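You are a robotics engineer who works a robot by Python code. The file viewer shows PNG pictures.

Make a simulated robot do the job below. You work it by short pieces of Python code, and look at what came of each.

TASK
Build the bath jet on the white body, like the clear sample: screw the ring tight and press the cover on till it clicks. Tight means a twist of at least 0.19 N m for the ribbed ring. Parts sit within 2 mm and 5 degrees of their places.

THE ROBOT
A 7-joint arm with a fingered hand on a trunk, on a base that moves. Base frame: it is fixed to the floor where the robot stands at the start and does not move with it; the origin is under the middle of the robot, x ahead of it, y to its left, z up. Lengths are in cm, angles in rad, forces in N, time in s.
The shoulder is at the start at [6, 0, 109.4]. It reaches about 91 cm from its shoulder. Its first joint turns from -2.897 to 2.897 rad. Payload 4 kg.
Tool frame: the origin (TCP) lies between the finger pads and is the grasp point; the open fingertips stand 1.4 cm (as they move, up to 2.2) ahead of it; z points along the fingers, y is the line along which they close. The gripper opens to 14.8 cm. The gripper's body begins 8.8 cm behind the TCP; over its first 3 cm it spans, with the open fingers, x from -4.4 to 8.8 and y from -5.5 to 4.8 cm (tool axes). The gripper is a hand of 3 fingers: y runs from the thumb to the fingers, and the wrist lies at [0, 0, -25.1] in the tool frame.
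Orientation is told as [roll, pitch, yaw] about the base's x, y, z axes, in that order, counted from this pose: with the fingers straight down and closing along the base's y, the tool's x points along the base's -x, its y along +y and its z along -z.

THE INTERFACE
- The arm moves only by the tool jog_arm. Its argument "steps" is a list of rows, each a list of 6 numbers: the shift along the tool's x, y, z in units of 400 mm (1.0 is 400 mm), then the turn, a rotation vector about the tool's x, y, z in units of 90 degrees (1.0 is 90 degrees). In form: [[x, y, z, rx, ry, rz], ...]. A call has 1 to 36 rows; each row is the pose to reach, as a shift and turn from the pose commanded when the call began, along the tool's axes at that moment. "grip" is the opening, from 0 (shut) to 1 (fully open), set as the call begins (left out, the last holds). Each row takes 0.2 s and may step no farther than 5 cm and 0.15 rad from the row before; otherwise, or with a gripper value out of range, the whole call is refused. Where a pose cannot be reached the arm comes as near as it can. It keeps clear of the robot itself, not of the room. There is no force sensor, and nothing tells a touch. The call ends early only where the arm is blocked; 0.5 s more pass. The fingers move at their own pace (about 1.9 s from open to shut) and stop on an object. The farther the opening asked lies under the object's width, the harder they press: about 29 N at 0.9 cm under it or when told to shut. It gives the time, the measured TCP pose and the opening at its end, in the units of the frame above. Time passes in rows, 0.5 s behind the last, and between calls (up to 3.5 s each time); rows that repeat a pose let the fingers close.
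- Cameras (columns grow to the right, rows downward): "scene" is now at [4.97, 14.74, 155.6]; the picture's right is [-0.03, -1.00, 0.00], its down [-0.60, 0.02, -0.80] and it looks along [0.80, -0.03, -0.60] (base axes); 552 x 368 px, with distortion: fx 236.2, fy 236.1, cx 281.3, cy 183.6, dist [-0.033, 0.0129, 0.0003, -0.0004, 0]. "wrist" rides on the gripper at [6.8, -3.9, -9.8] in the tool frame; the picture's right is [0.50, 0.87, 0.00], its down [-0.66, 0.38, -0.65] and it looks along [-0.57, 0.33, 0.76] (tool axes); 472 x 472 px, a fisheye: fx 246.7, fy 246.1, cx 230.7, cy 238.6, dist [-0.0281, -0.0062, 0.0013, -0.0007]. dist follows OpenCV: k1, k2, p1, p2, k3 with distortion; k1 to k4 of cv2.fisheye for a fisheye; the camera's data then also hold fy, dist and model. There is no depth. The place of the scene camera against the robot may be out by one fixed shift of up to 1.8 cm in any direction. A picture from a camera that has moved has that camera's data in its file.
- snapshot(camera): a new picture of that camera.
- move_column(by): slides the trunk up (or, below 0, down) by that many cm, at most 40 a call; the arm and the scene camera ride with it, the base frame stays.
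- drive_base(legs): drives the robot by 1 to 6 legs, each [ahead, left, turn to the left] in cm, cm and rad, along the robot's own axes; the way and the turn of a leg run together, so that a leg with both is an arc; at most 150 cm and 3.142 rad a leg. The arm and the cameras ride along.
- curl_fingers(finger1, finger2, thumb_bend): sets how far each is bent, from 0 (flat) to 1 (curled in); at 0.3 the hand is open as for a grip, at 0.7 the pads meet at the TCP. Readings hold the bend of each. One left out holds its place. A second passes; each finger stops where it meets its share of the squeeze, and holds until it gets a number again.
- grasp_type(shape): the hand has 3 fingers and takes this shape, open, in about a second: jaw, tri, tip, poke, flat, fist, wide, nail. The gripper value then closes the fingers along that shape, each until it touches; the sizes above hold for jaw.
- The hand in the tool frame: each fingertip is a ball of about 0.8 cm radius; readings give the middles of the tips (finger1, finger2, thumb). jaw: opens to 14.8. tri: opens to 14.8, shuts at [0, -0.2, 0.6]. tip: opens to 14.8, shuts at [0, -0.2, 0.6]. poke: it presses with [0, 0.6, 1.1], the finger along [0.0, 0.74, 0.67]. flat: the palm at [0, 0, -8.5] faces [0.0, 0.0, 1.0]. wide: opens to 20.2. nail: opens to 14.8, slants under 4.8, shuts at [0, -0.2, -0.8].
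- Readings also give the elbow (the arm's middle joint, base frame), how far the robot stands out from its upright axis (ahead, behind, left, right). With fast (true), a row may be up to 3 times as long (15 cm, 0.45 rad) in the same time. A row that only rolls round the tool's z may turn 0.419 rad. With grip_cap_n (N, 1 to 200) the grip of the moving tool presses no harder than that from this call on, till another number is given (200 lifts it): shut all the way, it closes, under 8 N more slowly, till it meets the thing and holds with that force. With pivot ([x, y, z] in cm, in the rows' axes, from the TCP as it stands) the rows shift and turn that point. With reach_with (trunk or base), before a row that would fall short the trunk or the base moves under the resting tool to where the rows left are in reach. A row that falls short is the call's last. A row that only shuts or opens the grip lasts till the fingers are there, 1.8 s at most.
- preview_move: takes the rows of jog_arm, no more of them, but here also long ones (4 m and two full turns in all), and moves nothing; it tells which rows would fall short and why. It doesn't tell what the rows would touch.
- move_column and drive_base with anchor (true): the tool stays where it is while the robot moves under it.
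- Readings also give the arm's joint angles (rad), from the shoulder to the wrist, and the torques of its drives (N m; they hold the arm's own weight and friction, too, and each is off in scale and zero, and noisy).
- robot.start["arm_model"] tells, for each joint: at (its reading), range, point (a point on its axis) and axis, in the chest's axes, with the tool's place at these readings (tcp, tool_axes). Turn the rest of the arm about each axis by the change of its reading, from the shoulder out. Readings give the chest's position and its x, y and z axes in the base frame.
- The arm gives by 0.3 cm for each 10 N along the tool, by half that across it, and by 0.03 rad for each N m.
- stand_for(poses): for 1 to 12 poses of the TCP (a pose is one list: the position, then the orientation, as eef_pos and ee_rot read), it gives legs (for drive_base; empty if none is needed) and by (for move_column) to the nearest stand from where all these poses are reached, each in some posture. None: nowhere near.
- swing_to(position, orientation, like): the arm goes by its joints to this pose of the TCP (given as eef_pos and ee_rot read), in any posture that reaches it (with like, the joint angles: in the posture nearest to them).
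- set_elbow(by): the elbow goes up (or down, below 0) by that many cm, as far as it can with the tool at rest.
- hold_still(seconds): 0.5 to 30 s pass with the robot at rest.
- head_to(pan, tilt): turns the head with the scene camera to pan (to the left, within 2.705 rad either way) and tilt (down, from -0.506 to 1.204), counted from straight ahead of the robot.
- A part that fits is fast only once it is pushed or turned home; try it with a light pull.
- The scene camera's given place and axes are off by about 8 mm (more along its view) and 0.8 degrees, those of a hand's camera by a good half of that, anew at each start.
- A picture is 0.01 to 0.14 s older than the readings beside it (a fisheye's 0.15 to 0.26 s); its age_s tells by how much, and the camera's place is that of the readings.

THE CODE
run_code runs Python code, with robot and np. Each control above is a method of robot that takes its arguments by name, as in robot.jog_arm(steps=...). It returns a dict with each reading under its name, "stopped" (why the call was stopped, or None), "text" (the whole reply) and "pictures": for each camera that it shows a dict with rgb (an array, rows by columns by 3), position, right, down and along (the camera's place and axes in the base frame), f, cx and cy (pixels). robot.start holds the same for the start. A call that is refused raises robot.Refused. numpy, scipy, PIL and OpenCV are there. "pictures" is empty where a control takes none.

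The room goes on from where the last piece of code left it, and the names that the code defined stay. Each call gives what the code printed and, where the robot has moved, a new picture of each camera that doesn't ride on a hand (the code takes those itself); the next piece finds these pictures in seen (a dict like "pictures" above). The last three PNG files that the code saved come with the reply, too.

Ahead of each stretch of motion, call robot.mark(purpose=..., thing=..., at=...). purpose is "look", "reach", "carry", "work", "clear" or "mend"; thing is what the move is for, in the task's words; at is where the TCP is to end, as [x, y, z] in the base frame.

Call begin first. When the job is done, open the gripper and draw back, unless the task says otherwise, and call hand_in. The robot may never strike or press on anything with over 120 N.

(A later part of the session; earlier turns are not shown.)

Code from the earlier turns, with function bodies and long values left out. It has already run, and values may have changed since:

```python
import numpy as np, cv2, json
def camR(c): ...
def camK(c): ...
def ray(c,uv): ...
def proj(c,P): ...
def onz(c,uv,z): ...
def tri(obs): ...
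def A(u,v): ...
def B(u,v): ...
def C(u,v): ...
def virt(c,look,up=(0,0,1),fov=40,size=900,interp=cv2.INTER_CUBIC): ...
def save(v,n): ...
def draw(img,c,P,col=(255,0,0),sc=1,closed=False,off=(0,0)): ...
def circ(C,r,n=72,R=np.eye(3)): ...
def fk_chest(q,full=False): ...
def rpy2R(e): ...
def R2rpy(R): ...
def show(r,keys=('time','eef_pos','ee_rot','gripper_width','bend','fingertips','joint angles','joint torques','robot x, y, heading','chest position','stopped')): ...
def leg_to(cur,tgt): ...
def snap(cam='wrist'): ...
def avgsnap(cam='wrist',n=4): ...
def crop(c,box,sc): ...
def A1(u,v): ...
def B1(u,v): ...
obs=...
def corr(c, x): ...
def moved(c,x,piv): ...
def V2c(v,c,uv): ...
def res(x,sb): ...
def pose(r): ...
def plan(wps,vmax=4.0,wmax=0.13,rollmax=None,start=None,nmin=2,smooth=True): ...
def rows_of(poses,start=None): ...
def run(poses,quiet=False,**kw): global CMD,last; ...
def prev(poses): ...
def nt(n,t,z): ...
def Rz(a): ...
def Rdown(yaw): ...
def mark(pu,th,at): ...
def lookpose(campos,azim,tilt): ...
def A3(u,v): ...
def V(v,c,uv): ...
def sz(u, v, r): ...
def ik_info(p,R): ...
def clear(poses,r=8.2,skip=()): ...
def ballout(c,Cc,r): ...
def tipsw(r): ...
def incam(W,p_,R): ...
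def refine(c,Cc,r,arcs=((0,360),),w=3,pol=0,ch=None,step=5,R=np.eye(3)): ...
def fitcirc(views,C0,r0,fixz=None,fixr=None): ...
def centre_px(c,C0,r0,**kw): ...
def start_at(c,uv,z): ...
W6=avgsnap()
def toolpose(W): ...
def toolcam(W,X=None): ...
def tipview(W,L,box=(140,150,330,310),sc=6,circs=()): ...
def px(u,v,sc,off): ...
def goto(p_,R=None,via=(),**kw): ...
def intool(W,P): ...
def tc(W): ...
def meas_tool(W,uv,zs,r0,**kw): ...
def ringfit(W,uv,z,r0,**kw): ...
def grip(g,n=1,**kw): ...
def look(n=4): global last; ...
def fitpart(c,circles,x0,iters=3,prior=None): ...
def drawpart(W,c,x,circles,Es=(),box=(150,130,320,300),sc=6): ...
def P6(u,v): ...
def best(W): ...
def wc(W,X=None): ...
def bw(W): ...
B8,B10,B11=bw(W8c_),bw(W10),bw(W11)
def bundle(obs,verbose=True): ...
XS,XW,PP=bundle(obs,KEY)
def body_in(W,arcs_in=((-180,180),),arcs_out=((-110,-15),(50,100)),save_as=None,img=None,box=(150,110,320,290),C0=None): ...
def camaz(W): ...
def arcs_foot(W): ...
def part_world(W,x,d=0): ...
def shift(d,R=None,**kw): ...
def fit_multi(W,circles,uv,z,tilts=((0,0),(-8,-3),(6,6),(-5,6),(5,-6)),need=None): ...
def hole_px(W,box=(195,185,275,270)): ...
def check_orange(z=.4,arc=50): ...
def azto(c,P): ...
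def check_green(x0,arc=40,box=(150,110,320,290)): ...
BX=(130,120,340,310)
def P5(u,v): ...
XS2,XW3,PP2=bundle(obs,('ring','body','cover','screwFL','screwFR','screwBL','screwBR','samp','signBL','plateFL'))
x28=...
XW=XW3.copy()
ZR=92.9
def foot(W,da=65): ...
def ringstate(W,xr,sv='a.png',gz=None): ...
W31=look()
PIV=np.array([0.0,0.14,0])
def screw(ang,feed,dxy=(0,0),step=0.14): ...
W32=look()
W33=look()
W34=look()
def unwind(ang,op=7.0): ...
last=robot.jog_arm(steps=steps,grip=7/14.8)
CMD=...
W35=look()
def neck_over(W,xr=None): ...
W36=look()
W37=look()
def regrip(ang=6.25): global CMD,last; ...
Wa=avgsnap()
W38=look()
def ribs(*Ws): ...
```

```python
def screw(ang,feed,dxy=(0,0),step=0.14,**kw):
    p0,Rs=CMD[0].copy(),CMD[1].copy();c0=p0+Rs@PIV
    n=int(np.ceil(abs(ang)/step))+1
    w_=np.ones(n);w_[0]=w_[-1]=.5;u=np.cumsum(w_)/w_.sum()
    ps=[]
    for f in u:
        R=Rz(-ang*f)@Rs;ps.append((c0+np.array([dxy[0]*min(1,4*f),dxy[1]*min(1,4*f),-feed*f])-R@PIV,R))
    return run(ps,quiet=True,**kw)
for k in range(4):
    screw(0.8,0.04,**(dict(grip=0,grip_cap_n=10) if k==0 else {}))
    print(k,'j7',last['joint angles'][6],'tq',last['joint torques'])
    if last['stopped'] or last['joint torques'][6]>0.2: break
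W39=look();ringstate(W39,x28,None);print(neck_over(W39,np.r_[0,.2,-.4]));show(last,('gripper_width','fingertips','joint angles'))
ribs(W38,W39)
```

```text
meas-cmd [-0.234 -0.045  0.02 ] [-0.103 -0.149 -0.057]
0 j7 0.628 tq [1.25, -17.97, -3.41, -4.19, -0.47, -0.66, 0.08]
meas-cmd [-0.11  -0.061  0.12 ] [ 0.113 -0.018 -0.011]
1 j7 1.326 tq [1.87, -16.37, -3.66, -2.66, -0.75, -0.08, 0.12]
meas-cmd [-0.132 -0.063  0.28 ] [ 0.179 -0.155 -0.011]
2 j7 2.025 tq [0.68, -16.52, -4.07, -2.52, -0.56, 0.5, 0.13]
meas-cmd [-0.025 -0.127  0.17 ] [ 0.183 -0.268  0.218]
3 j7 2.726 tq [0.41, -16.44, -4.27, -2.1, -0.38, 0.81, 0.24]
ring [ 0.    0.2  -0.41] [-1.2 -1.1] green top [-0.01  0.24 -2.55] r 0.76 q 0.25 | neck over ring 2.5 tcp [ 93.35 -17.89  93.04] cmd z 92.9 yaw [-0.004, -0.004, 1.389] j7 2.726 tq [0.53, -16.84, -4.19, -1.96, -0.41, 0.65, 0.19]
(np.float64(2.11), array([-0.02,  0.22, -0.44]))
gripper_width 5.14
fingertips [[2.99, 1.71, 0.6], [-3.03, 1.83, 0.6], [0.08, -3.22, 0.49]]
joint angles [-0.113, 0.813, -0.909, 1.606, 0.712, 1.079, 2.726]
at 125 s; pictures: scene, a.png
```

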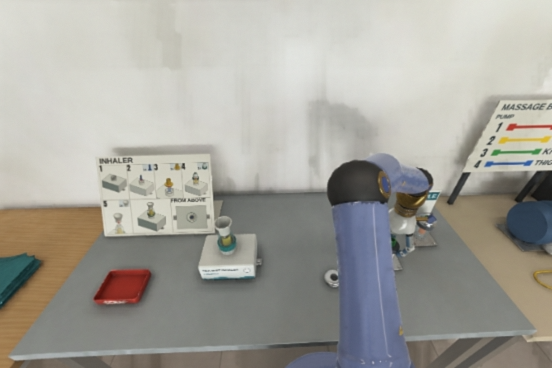

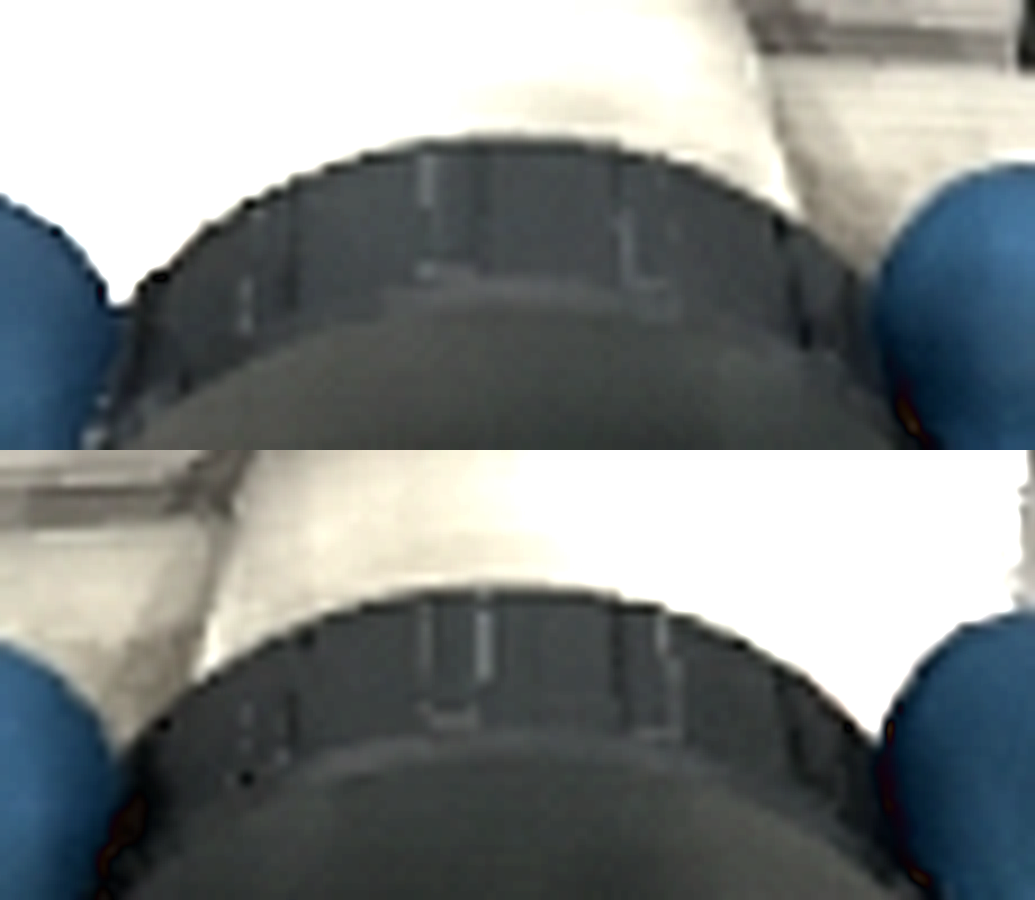

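```python
screw(0.24,0.0,dxy=(.05,0),step=.1)
t1=last['joint torques']
W40=look();print(t1,last['joint torques'],last['joint angles']);print(neck_over(W40,np.r_[0,.2,-.4]))
ribs(W39,W40)
```

```text
meas-cmd [-0.035 -0.105  0.15 ] [-0.185  0.147  0.276]
[-0.1, -16.61, -3.79, -1.75, -0.03, 0.18, 0.32] [0.17, -16.5, -3.82, -2.06, 0.09, 0.08, 0.35] [-0.138, 0.843, -0.956, 1.597, 0.747, 1.107, 2.943]
(np.float64(2.1), array([ 0.01,  0.27, -0.44]))
at 126 s; pictures: scene, a.png
```

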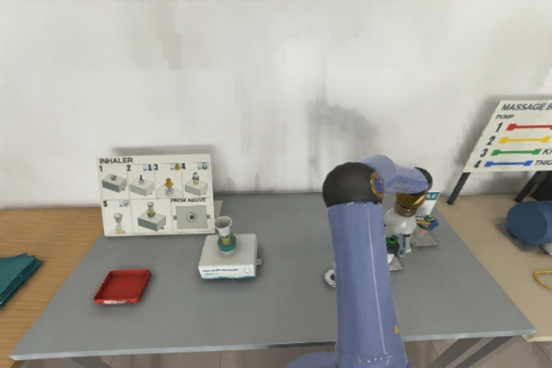

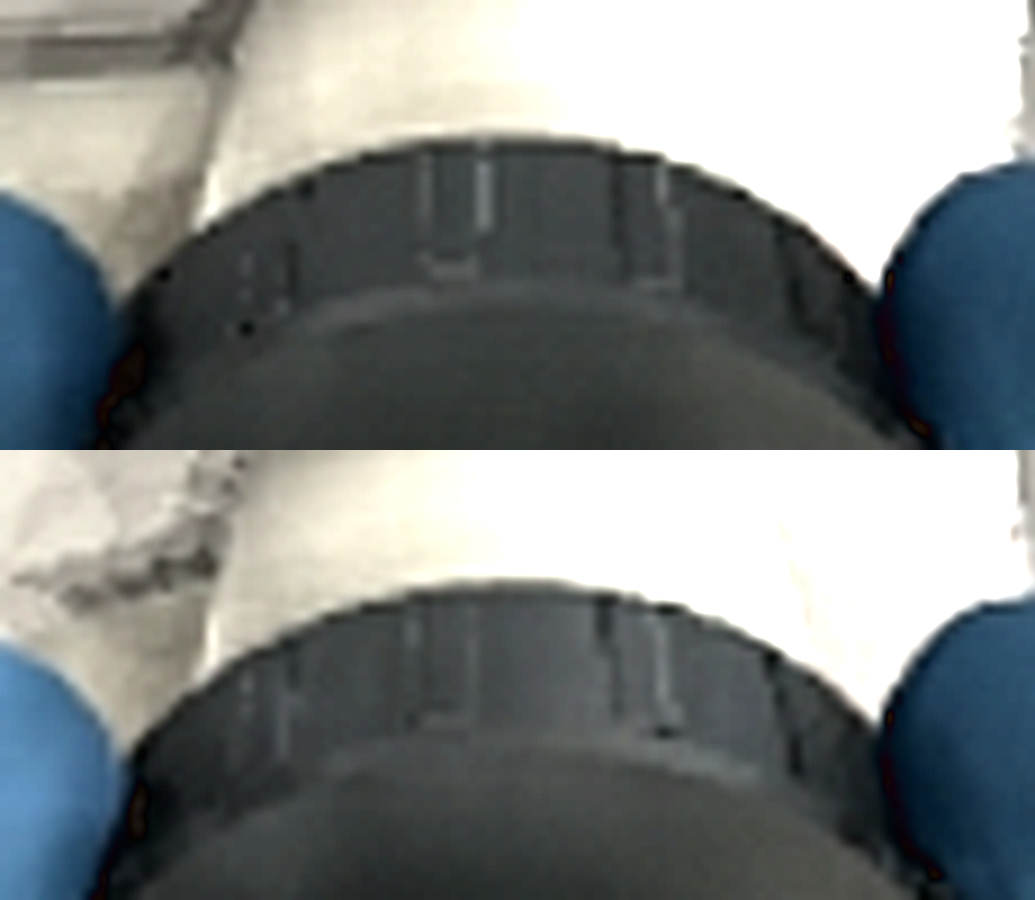

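```python
p0,Rs=CMD[0].copy(),CMD[1].copy();c0=p0+Rs@PIV
ps=[(c0-Rz(-a_)@Rs@PIV,Rz(-a_)@Rs) for a_ in (.04,.08,.12,.16,.2,.25)]
prev(ps)
```

```text
every row is in reach
fingertips at the last pose, as now bent (base frame): [[90.3, -19.2, 92.4], [93.8, -14.5, 92.4], [95.8, -19.8, 92.5]]
at 126 s; pictures: scene
```

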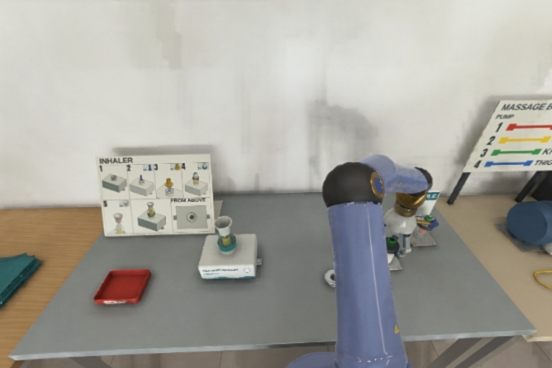

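```python
screw(0.15,0.0,step=.05,grip=0,grip_cap_n=13)
t1=last['joint torques']
W41=look();print(t1,last['joint torques'],last['joint angles'],last['elbow']);print(neck_over(W41,np.r_[0,.2,-.4]))
ribs(W40,W41)
```

```text
meas-cmd [-0.125 -0.096  0.07 ] [-0.031 -0.048  0.276]
[-0.02, -16.54, -4.55, -2.09, 0.23, 0.12, 0.47] [0.18, -16.25, -4.54, -1.98, 0.21, 0.14, 0.39] [-0.206, 0.934, -1.108, 1.6, 0.888, 1.183, 3.005] [68.2, -0.29, 128.17]
(np.float64(2.11), array([-0.  ,  0.25, -0.51]))
at 128 s; pictures: scene, a.png
```

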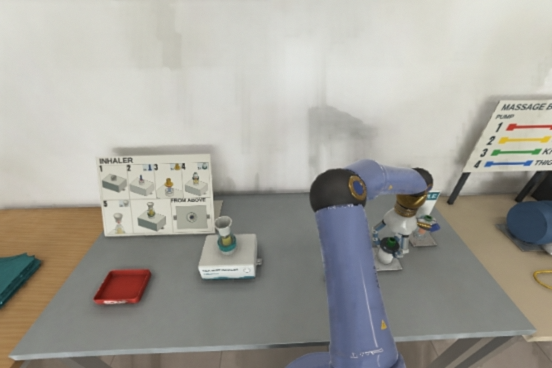

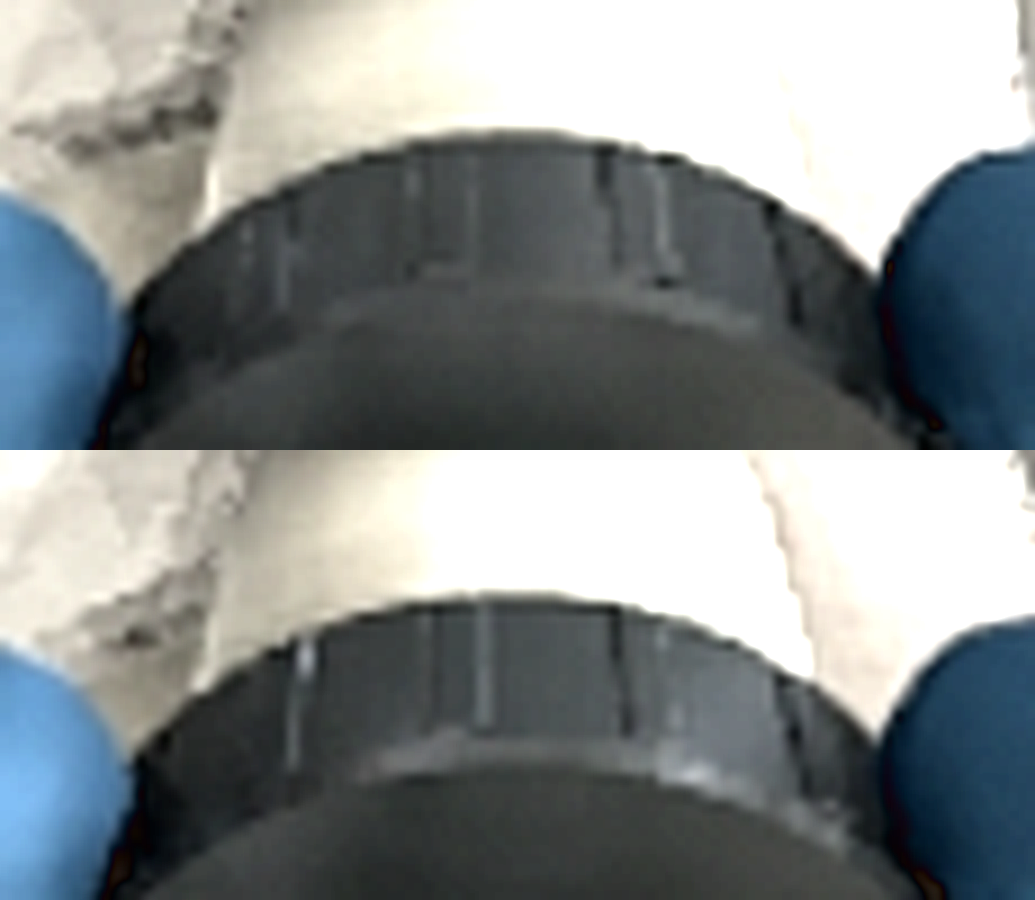

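```python
mark('clear','ribbed ring',[93.3,-17.9,98.5])
grip(8/14.8,quiet=True)
W42=avgsnap();print(last['joint torques'])
CV0=np.r_[PP2['cover'][:2],86.4]
Rs=CMD[1].copy();RCv=Rz(1.7)@Rs
OFF=np.array([-.1,-.1,.12])
pl=plan([(CMD[0]+[0,0,5.3],Rz(.3)@Rs),(np.array([87,-10.5,99.]),Rz(.9)@Rs),(np.r_[CV0[:2],91]-OFF,RCv)],vmax=3.2)
print(len(pl));clear(pl[4:],r=4.8);prev(pl)
mark('reach','chrome cover',[CV0[0],CV0[1],86.6])
run(pl)
W43=look();save(crop(W43,(0,0,472,472),2),'a.png')
v=virt(wc(W43),CV0-[0,0,.6],fov=32);save(v,'b.png')
v=virt(corr(B8,XW),CV0-[0,0,.6],fov=32);v2_=virt(corr(W6,XW),CV0-[0,0,.6],fov=25);save(np.hstack([v['rgb'],v2_['rgb']]),'c.png')
```

```text
meas-cmd [-0.105 -0.356 -0.02 ] [-0.142 -0.113 -0.011]
[0.02, -18.38, -5.37, -2.6, 0.01, -0.03, 0.02]
16
{'sample': np.float64(13.5), 'body': np.float64(1.3), 'brass': np.float64(10.3), 'inhaler': np.float64(26.3), 'box0': np.float64(31.3), 'box1': np.float64(31.6), 'box2': np.float64(32.3), 'box3': np.float64(25.5), 'box4': np.float64(20.1), 'box5': np.float64(21.5), 'table': np.float64(3.9)}
every row is in reach
fingertips at the last pose, as now bent (base frame): [[82.7, -6.8, 90.4], [75.3, -3.3, 90.4], [82.1, 1.4, 90.4]]
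time 132.8
eef_pos [80.0, -2.9, 90.86]
ee_rot [0.003, 0.0, 2.694]
gripper_width 7.9
bend [0.48, 0.49, 0.48]
fingertips [[4.04, 2.47, 0.63], [-4.02, 2.44, 0.59], [-0.07, -4.69, 0.65]]
joint angles [-0.586, 0.515, -0.845, 2.115, 0.569, 0.752, 1.787]
joint torques [-0.14, -13.41, -2.94, -3.11, -0.09, 0.06, 0.11]
chest position [37.62, -15.5, 109.3]
meas-cmd [-0.146 -0.098 -0.02 ] [-0.155  0.074  0.047]
at 133 s; pictures: scene, a.png, b.png, c.png
```

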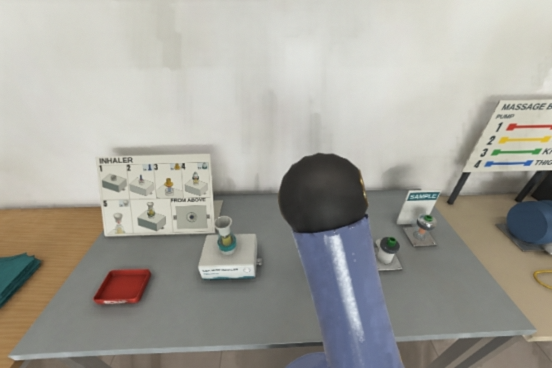

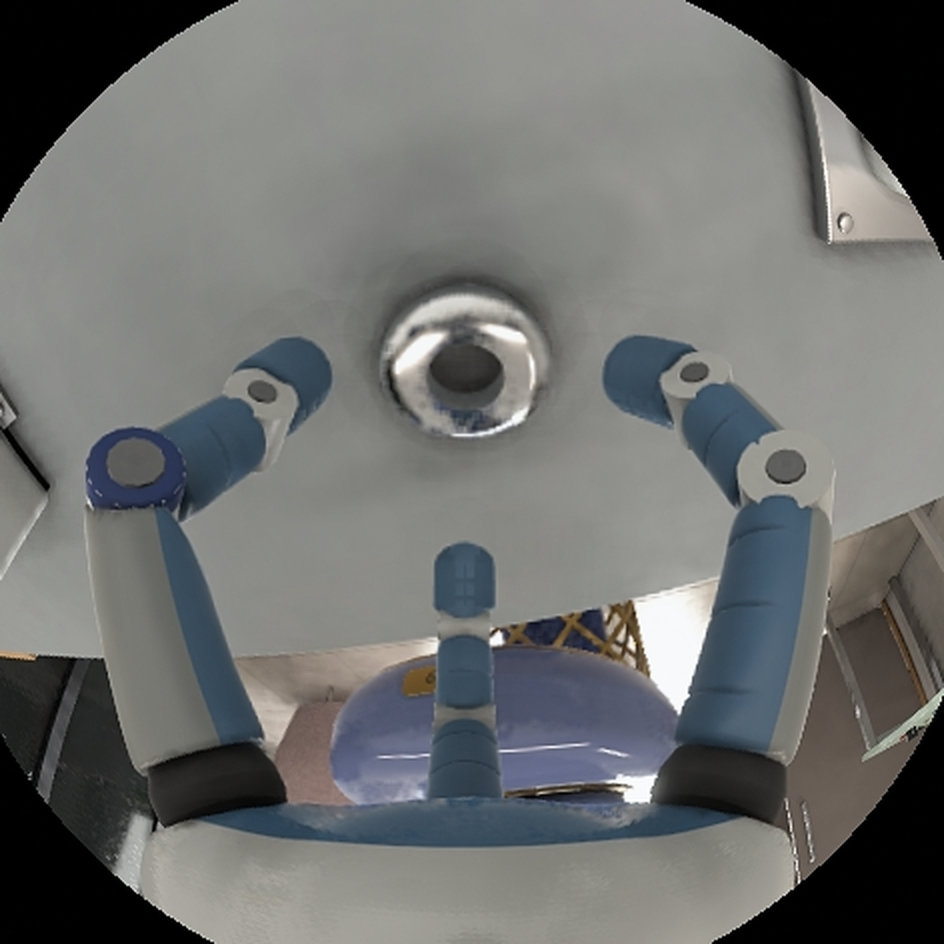

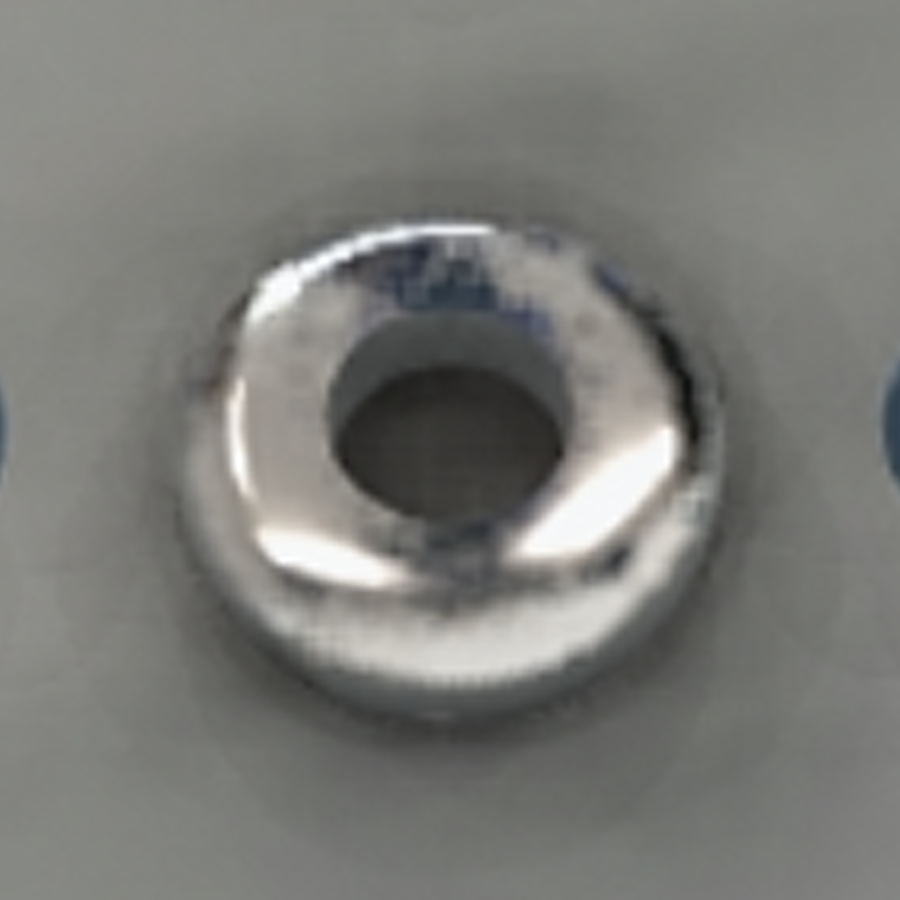

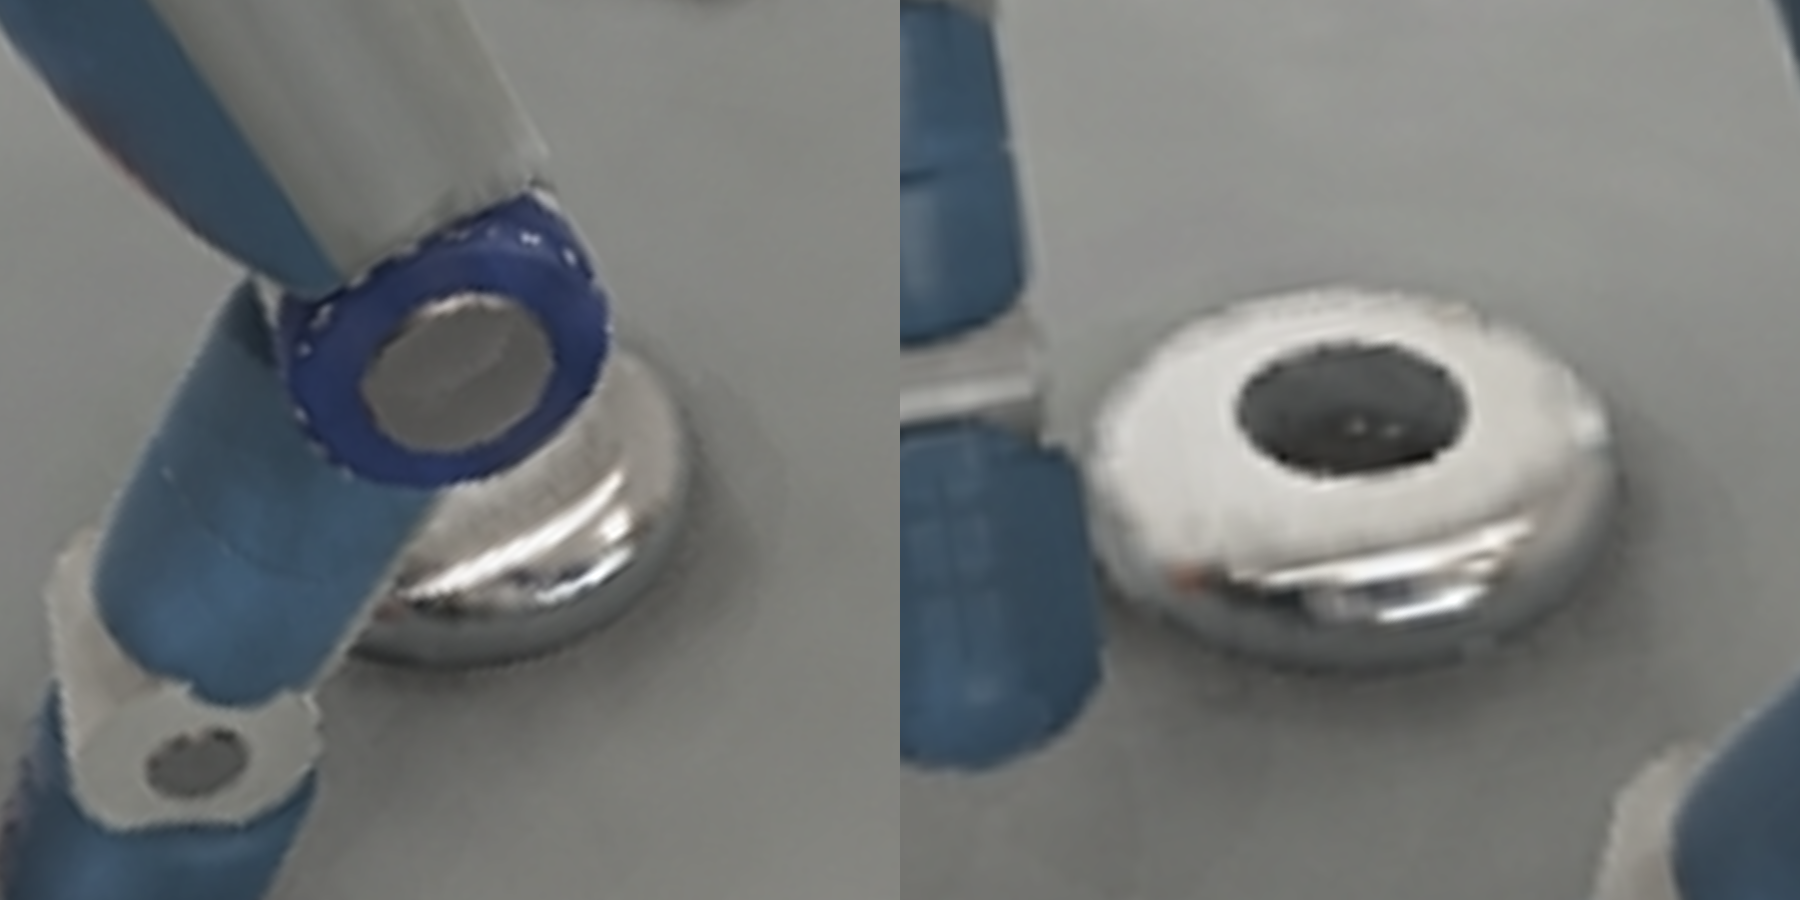

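```python
c=wc(W43);a=azto(c,CV0);B43=bw(W43)
v=virt(c,CV0-[0,0,.6],fov=32)
pts=np.array([(329,415),(335,380),(362,342),(400,318),(450,310),(500,318),(545,348),(570,395),(573,420),(560,465),(525,505),(450,524),(385,510),(345,475)])
Eh=proj(c,c['position']+ray(v,pts))
for z in (86.3,86.5,86.7): print('hole top',*fitcirc([(c,Eh)],np.r_[CV0[:2],z],1.27,fixz=z))
for z in (85.1,85.3):
    x_=np.r_[CV0[:2],z,1.27]
    for i in range(3):
        E=refine(c,x_[:3],x_[3],pol=1,arcs=((a+115,a+245),),w=3);x_,e=fitcirc([(c,E)],x_[:3],1.27,fixz=z,fixr=1.27)
    print('hole bottom',x_,e)
xh,e=fitcirc([(c,Eh)],np.r_[CV0[:2],86.5],1.27,fixz=86.5)
obs['cover'].append((B43,tuple(proj(c,xh[:3]))))
obs['screwFL'].append((B43,C(846,223)));obs['plateFL'].append((B43,C(831,240)))
XS4,XW4,PP4=bundle(obs,('ring','body','cover','screwFL','signBL','plateFL'))
print(best(W43)[0],best(W43)[0]-CMD[0])
```

```text
hole top [79.88  -2.907 86.3    1.304] 0.16110074350099
hole top [79.994 -2.899 86.5    1.286] 0.16110074363983667
hole top [80.107 -2.89  86.7    1.268] 0.1611007436344001
hole bottom [79.801 -2.903 85.1    1.27 ] 0.2039996558194946
hole bottom [79.925 -2.894 85.3    1.27 ] 0.16640157807241823
cost 71.1 wrist [-0.032 -0.132 -0.24 ] [-0.443 -0.166 -0.458] sd [0.057 0.103 0.124] [0.14  0.118 0.13 ]
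tips [[-3.4, 2.6], [-0.8, -1.7], [0.4, 2.3]]
per picture [[0.03, 0.02, -0.17], [-0.03, -0.03, 0.07], [-0.03, 0.09, 0.01], [-0.01, -0.04, -0.03], [0.02, -0.03, -0.03], [0.0, -0.01, -0.0], [-0.06, 0.24, -0.04], [0.02, -0.05, -0.01], [0.0, -0.03, -0.0], [-0.04, 0.02, 0.13], [0.01, 0.01, 0.0], [0.23, 0.14, -0.03], [0.0, 0.04, -0.01]]
ring [98.005 12.031 86.653] [0.067 0.096 0.213]
cover [79.995 -2.913 86.38 ] [0.054 0.048 0.172]
body [ 93.185 -17.826  92.935] [0.068 0.051 0.179]
plateFL [ 87.531 -15.517  85.873] [0.046 0.045 0.171]
signBL [111.943 -22.167  85.358] [0.126 0.088 0.208]
screwFL [ 88.533 -15.904  86.056] [0.047 0.047 0.167]
[79.947 -2.924 90.885] [-0.199 -0.122  0.005]
at 133 s; pictures: none, as the robot has not moved
```

```python
XW=(XW3+XW4)/2
OFF=np.array([-.17,-.11,.0])
goto([79.98,-2.9,86.62],vmax=1.4,grip=7.0/14.8,quiet=True)
W44=look();show(last,('gripper_width','fingertips','joint torques'));print(best(W44)[0])
c=tc(W44)
x44=np.r_[intool(W44,[79.98,-2.9,86.55]),0,0]
CC=[(0,1.28,dict(pol=1,w=3)),(1.25,1.28,dict(pol=1,arcs=((100,200),),w=3)),(1.25,2.9,{}),(0.6,2.9,{})]
img=drawpart(W44,c,x44,CC,[],box=BX,sc=5)
for t_ in np.array(last['fingertips']): draw(img,c,ballout(c,t_,.8),sc=5,off=BX[:2])
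print(x44);save(img,'a.png')
```

```text
meas-cmd [-0.16 -0.05  0.09] [ 0.027 -0.077 -0.125]
gripper_width 7.05
fingertips [[3.6, 2.21, 0.53], [-3.67, 2.17, 0.51], [-0.03, -4.3, 0.62]]
joint torques [0.69, -13.43, -2.58, -2.58, 0.15, -0.14, 0.03]
[79.942 -2.886 86.739]
[ 0.084 -0.15   0.142  0.     0.   ]
at 135 s; pictures: scene, a.png
```

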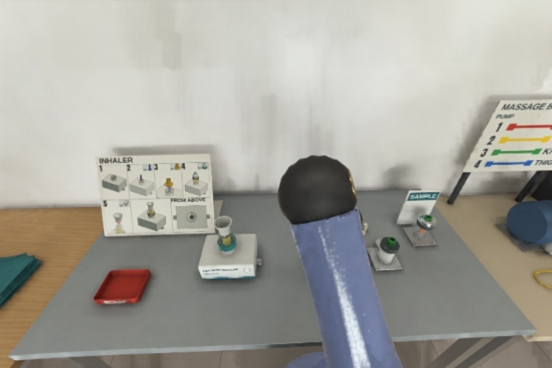

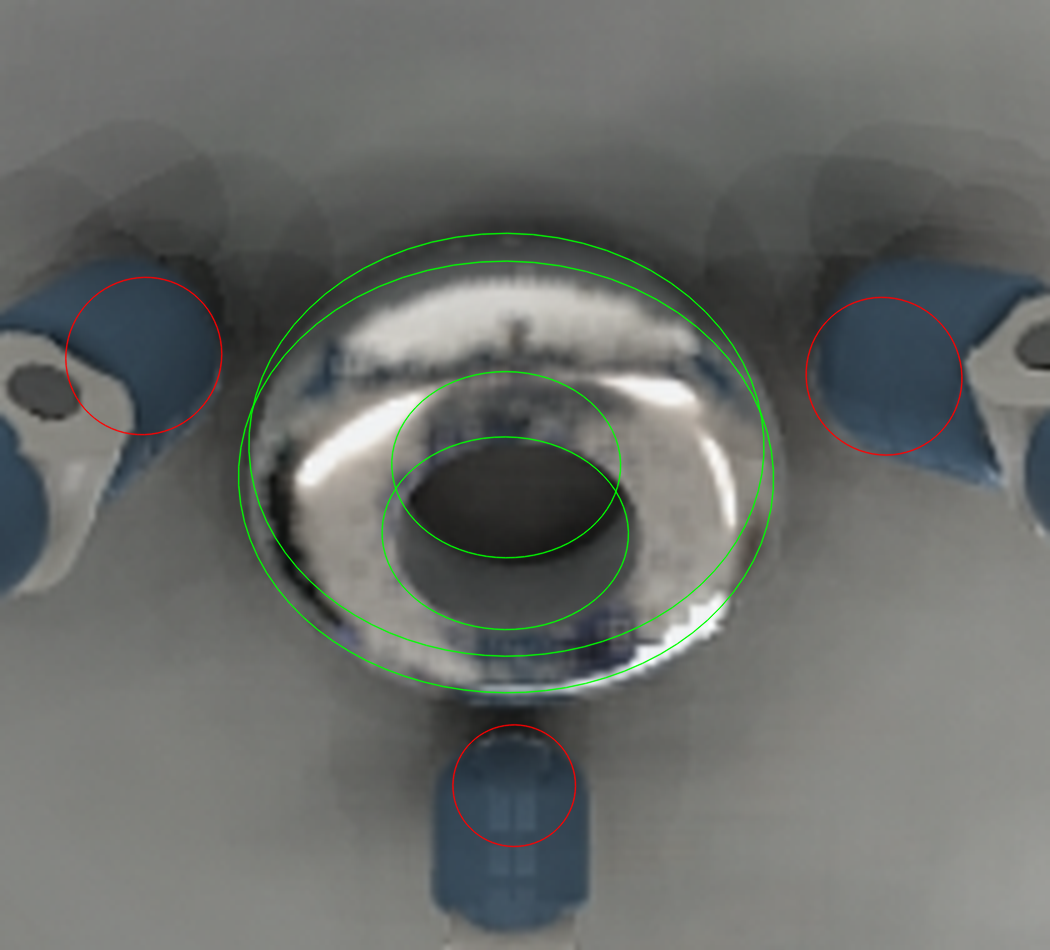

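```python
run([(CMD[0]+[0,0,-.15],CMD[1])],quiet=True);print(last['joint torques'])
grip(0,grip_cap_n=7,quiet=True);show(last,('gripper_width','fingertips','joint torques'))
mark('carry','chrome cover',[93.2,-17.85,96])
run([(CMD[0]+[0,0,d],CMD[1]) for d in (.3,.8,1.5,2.2,2.6)],quiet=True)
W45=look();show(last,('gripper_width','fingertips','joint torques'))
c=tc(W45);img=drawpart(W45,c,np.r_[0,.1,0,0,0],CC,[],box=BX,sc=5);save(img,'a.png')
```

```text
meas-cmd [-0.22  0.    0.  ] [-0.05  -0.103 -0.068]
[0.22, -13.99, -2.78, -2.36, 0.02, -0.05, 0.02]
meas-cmd [-0.23  0.    0.02] [-0.05  -0.103 -0.068]
gripper_width 5.38
fingertips [[3.02, 1.76, 0.6], [-2.95, 1.74, 0.67], [0.0, -3.29, 0.59]]
joint torques [0.2, -13.62, -2.7, -2.49, -0.01, 0.08, 0.07]
meas-cmd [-0.06  0.13  0.14] [-0.075 -0.155 -0.068]
gripper_width 5.38
fingertips [[3.02, 1.76, 0.6], [-2.95, 1.74, 0.67], [0.0, -3.29, 0.59]]
joint torques [0.03, -13.09, -2.79, -2.75, 0.03, -0.02, 0.07]
at 139 s; pictures: scene, a.png
```

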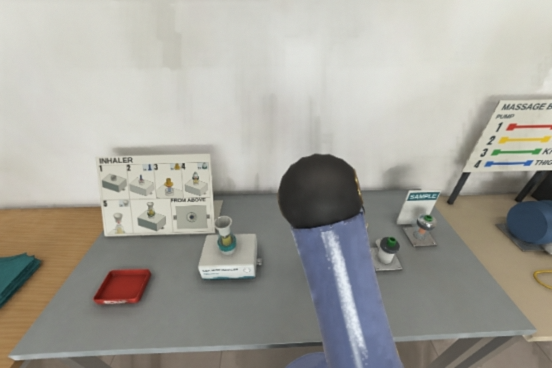

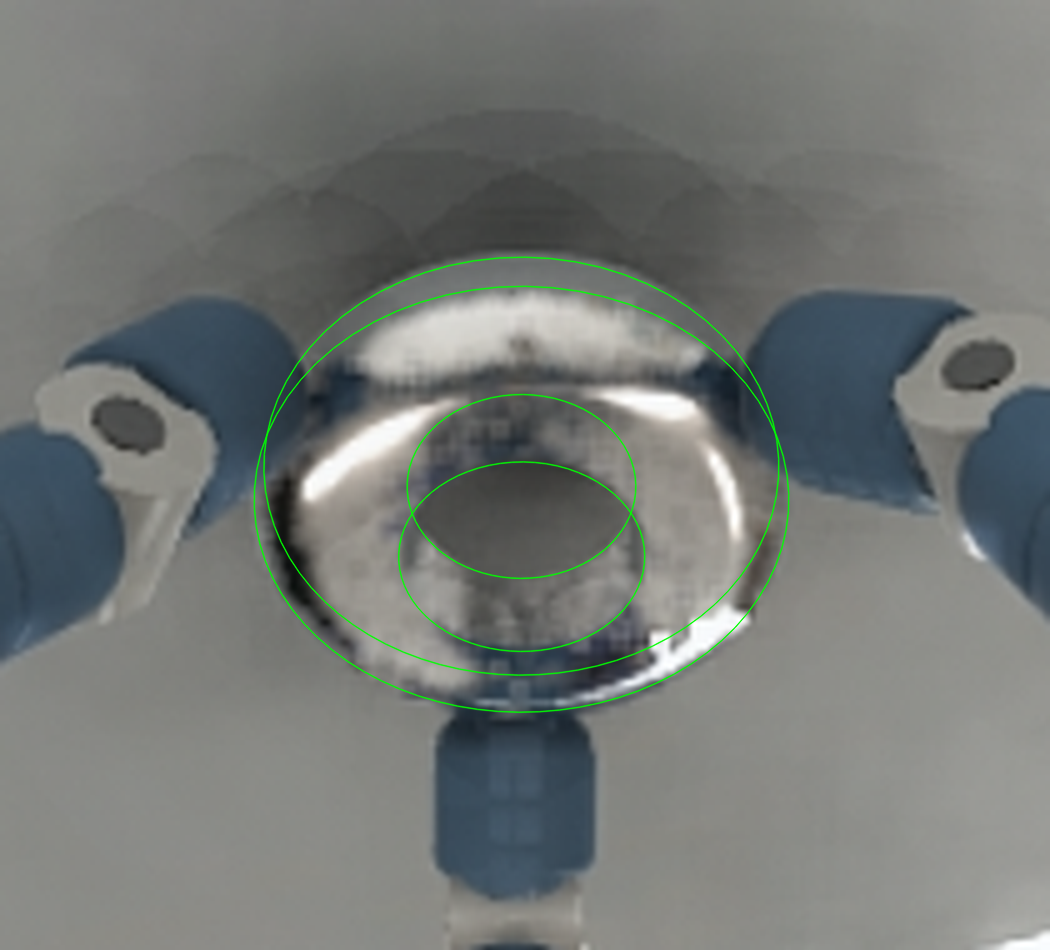

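```python
BODY=np.array([93.2,-17.83,ZR]);PP['body']=BODY.copy()
OFF=np.array([-.12,-.08,.12]);Rc_=CMD[1].copy()
po=Rc_@np.array([0,.1,0])
tg=np.array([BODY[0]-po[0],BODY[1]-po[1],97.65])
pl=plan([(np.array([82,-5,95.5]),Rc_),(np.array([88,-12,99.3]),Rc_),(np.array([92.6,-17.2,98.9]),Rc_),(tg-OFF,Rc_)],vmax=2.8)
print(len(pl),tg);clear(pl,r=3.6)
mark('carry','chrome cover',[tg[0],tg[1],95.2])
run(pl,quiet=True)
W46=look();show(last,('gripper_width','fingertips','joint torques','joint angles'));print(best(W46)[0])
c=tc(W46);cw=wc(W46);img=drawpart(W46,c,np.r_[0,.1,0,0,0],CC,[],box=(130,100,340,310),sc=5)
draw(img,cw,circ(np.r_[BODY[:2],93.55],2.83),sc=5,off=(130,100));draw(img,cw,circ(np.r_[BODY[:2],92.0],2.83),sc=5,off=(130,100));draw(img,cw,circ(np.r_[BODY[:2],85.88],2.23),sc=5,off=(130,100))
save(img,'a.png');save(crop(W46,(160,130,310,280),7),'b.png')
```

```text
12 [ 93.243 -17.74   97.65 ]
{'sample': np.float64(12.1), 'body': np.float64(0.1), 'brass': np.float64(10.0), 'inhaler': np.float64(27.4), 'box0': np.float64(32.4), 'box1': np.float64(32.7), 'box2': np.float64(33.5), 'box3': np.float64(26.5), 'box4': np.float64(21.1), 'box5': np.float64(22.7), 'table': np.float64(3.2)}
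meas-cmd [-0.093  0.02   0.21 ] [ 0.     0.    -0.068]
gripper_width 0.0
fingertips [[0.61, 0.26, 0.71], [-0.62, 0.34, 0.68], [0.03, -0.68, 0.68]]
joint torques [-0.07, -17.95, -3.67, -3.61, 0.02, -0.01, 0.06]
joint angles [-0.075, 0.696, -0.833, 1.559, 0.552, 1.134, 1.532]
[ 93.285 -17.698  97.678]
at 142 s; pictures: scene, a.png, b.png
```

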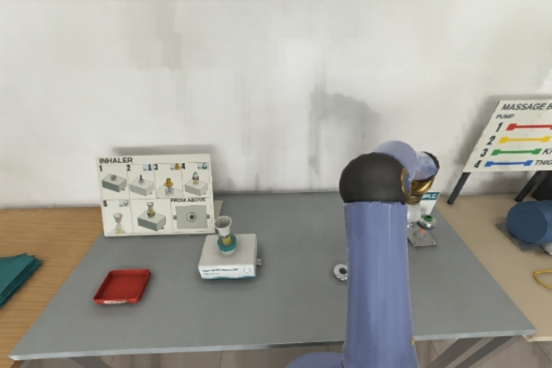

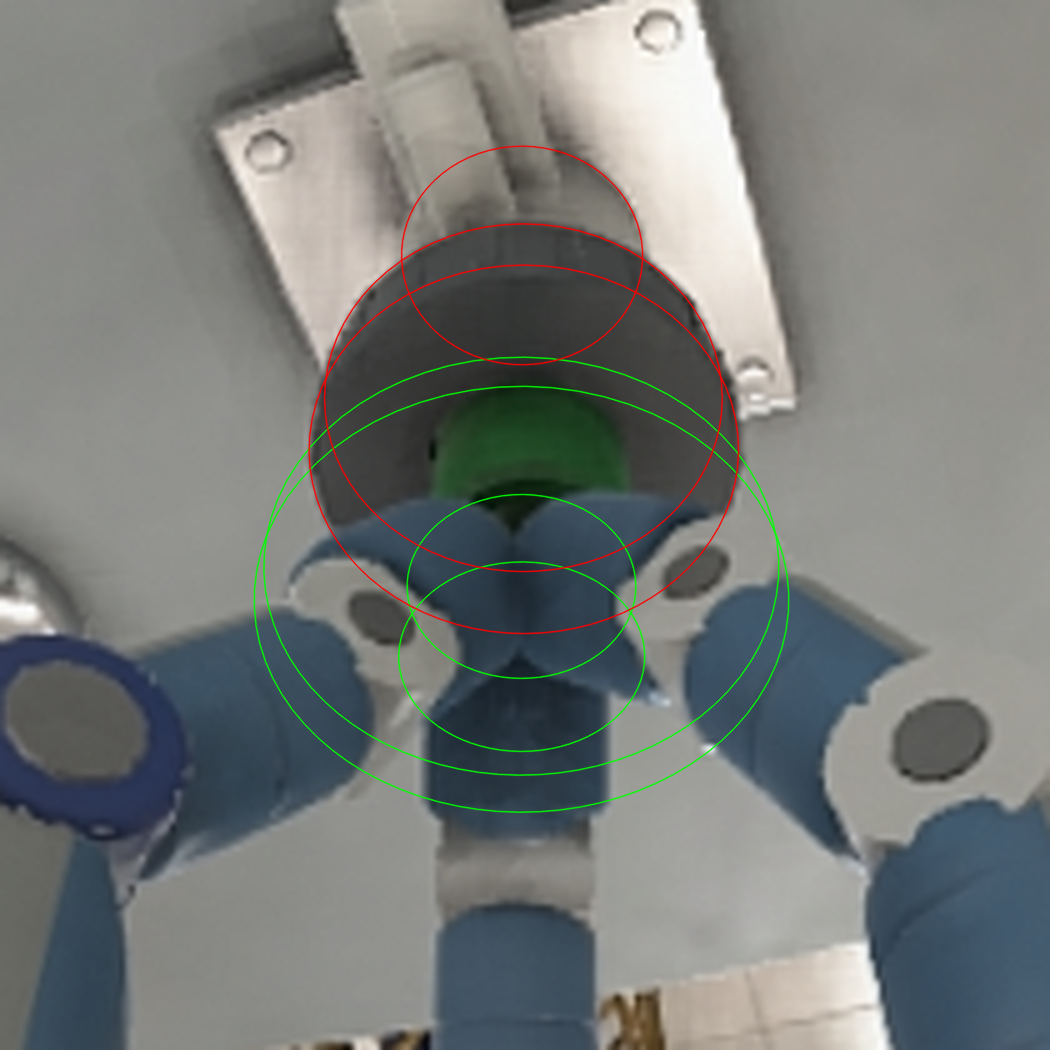

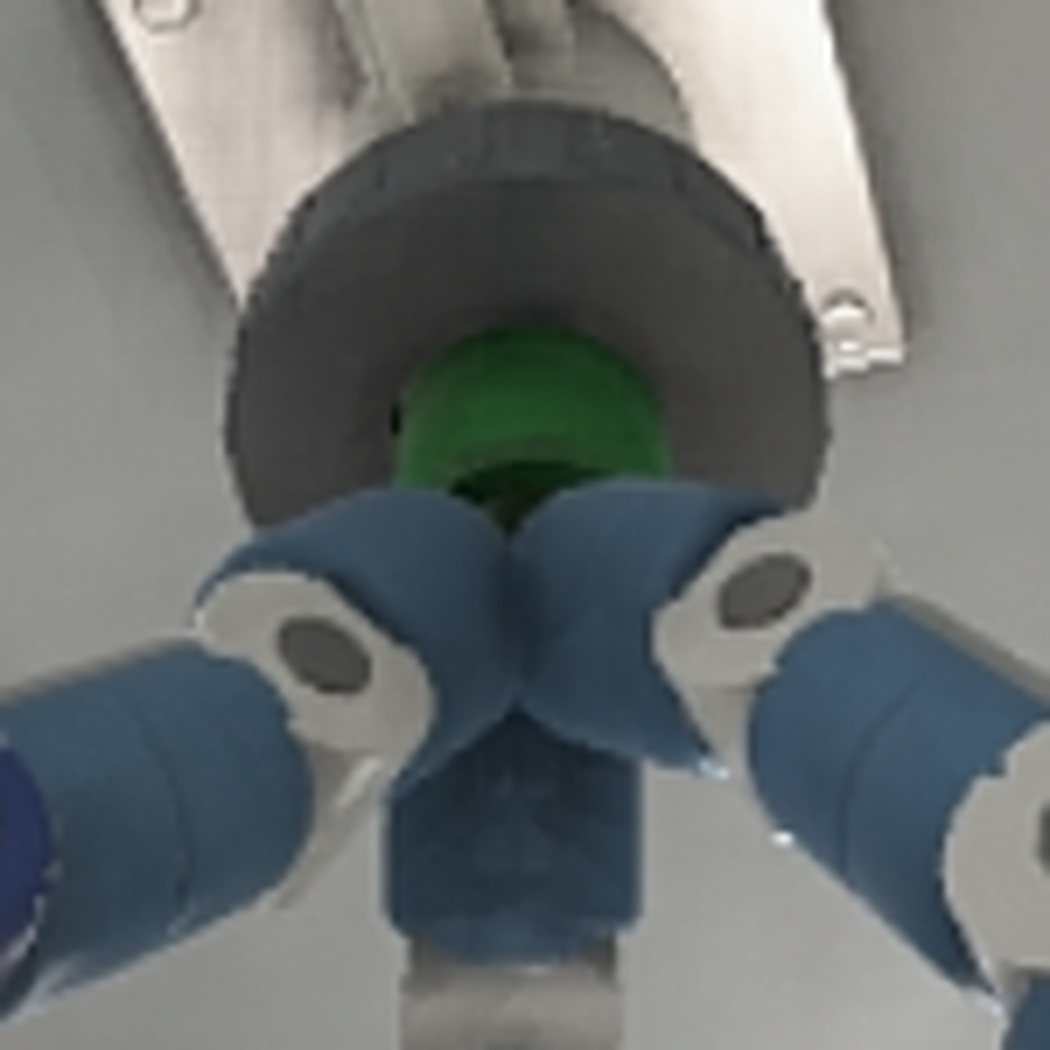

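```python
S46=avgsnap('scene',6);S46c=corr(S46,XS4)
P=onz(S46c,(341,271),86.4);print(P)
save(crop(W46,(0,0,472,472),2),'a.png')
save(crop(S46,(310,240,380,300),12),'b.png')
v=virt(wc(W46),P-[0,0,.6],fov=30);save(v,'c.png')
```

```text
[82.912 -4.883 86.4  ]
at 142 s; pictures: a.png, b.png, c.png
```

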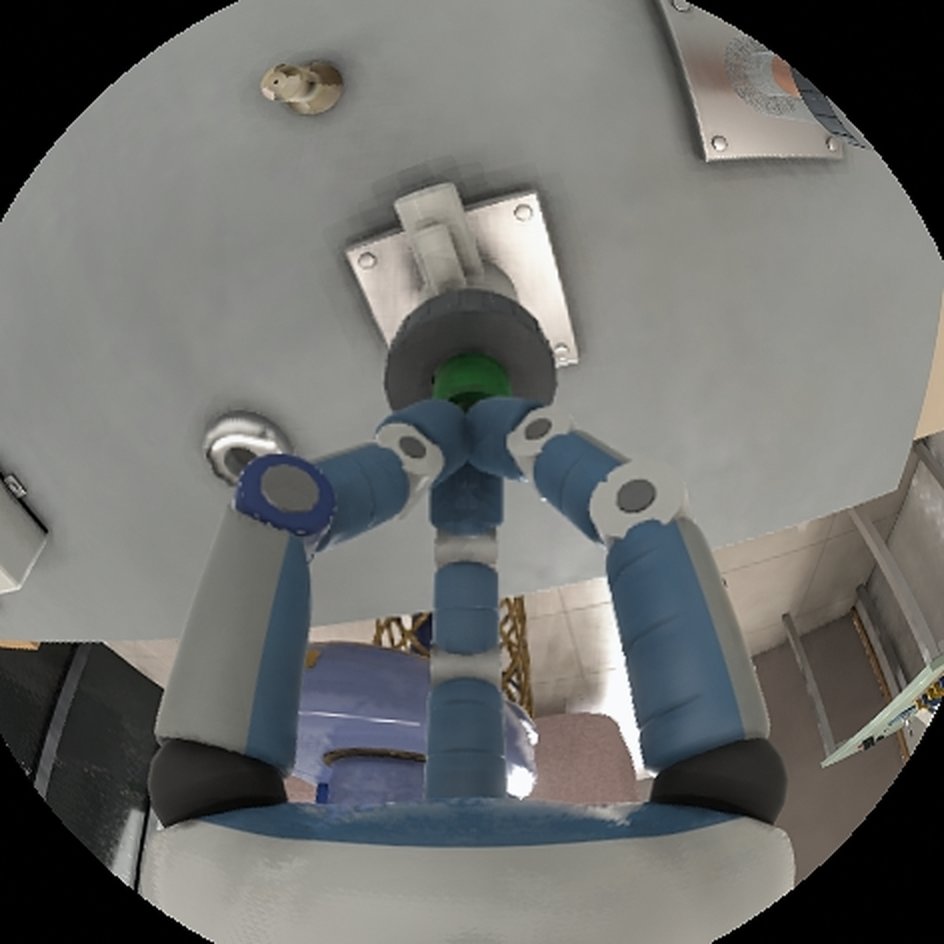

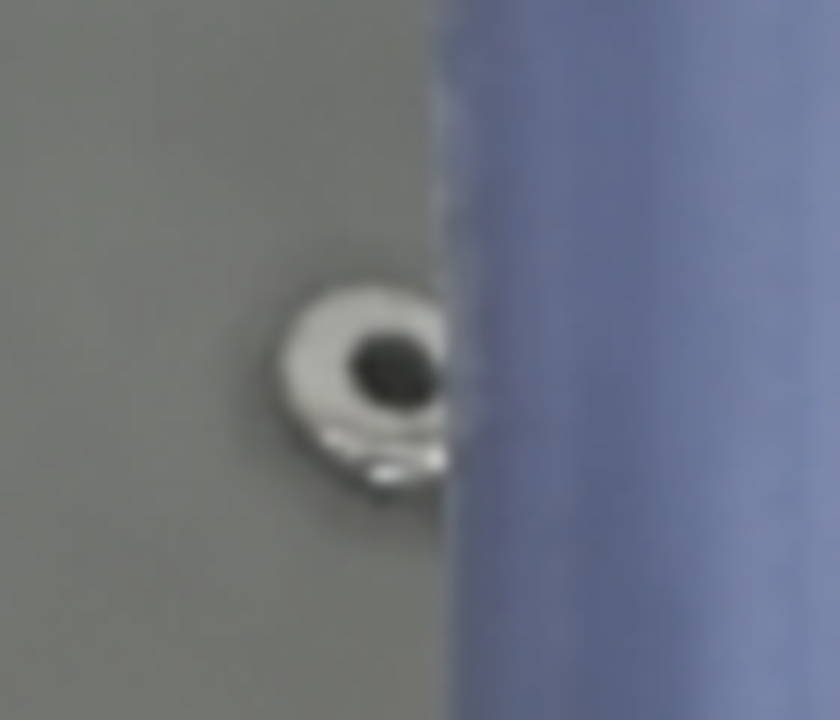

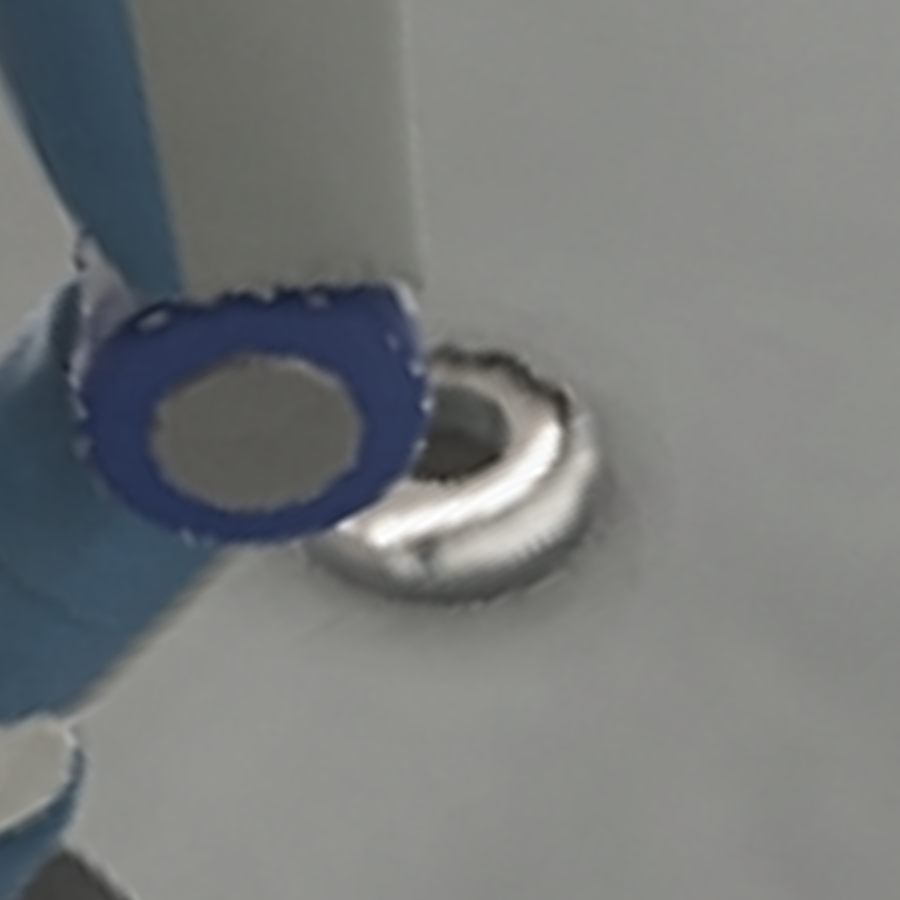

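```python
CV1=np.array([82.9,-5.15,86.5])
OFF=np.array([-.17,-.08,.05])
pl=plan([(CMD[0]+[-1,1.2,.8],Rc_),(np.array([86.5,-9.5,97.5]),Rc_),(np.r_[CV1[:2],90.2]-OFF,Rc_)],vmax=3.0)
clear(pl,r=4.5)
mark('mend','chrome cover',[CV1[0],CV1[1],86.4])
run(pl,grip=7.6/14.8,quiet=True)
W47=look();print(best(W47)[0],best(W47)[0]-CMD[0],last['joint torques'])
c=wc(W47);a=azto(c,CV1)
x_=np.r_[CV1[:2],85.3,1.27]
for i in range(4):
    E=refine(c,x_[:3],x_[3],pol=1,arcs=((a+115,a+245),),w=5 if i<2 else 3);x_,e=fitcirc([(c,E)],x_[:3],1.27,fixz=85.3,fixr=1.27)
print('hole bottom',x_,e)
v=virt(c,x_[:3]+[0,0,.6],fov=32);img=v['rgb'].copy()
for z,r_ in ((86.55,1.28),(85.3,1.27),(85.3,2.9)): draw(img,v,circ(np.r_[x_[:2],z],r_),(0,255,0))
save(img,'a.png')
```

```text
{'sample': np.float64(12.3), 'body': np.float64(0.3), 'brass': np.float64(10.1), 'inhaler': np.float64(29.4), 'box0': np.float64(34.8), 'box1': np.float64(34.9), 'box2': np.float64(35.4), 'box3': np.float64(28.9), 'box4': np.float64(23.6), 'box5': np.float64(24.5), 'table': np.float64(3.2)}
meas-cmd [-0.06 -0.15  0.02] [-0.103  0.05  -0.011]
[82.957 -5.229 90.125] [-0.113 -0.159 -0.025] [0.15, -14.68, -2.96, -3.01, 0.01, 0.0, 0.02]
hole bottom [83.005 -5.174 85.3    1.27 ] 0.420361841779799
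at 145 s; pictures: scene, a.png
```

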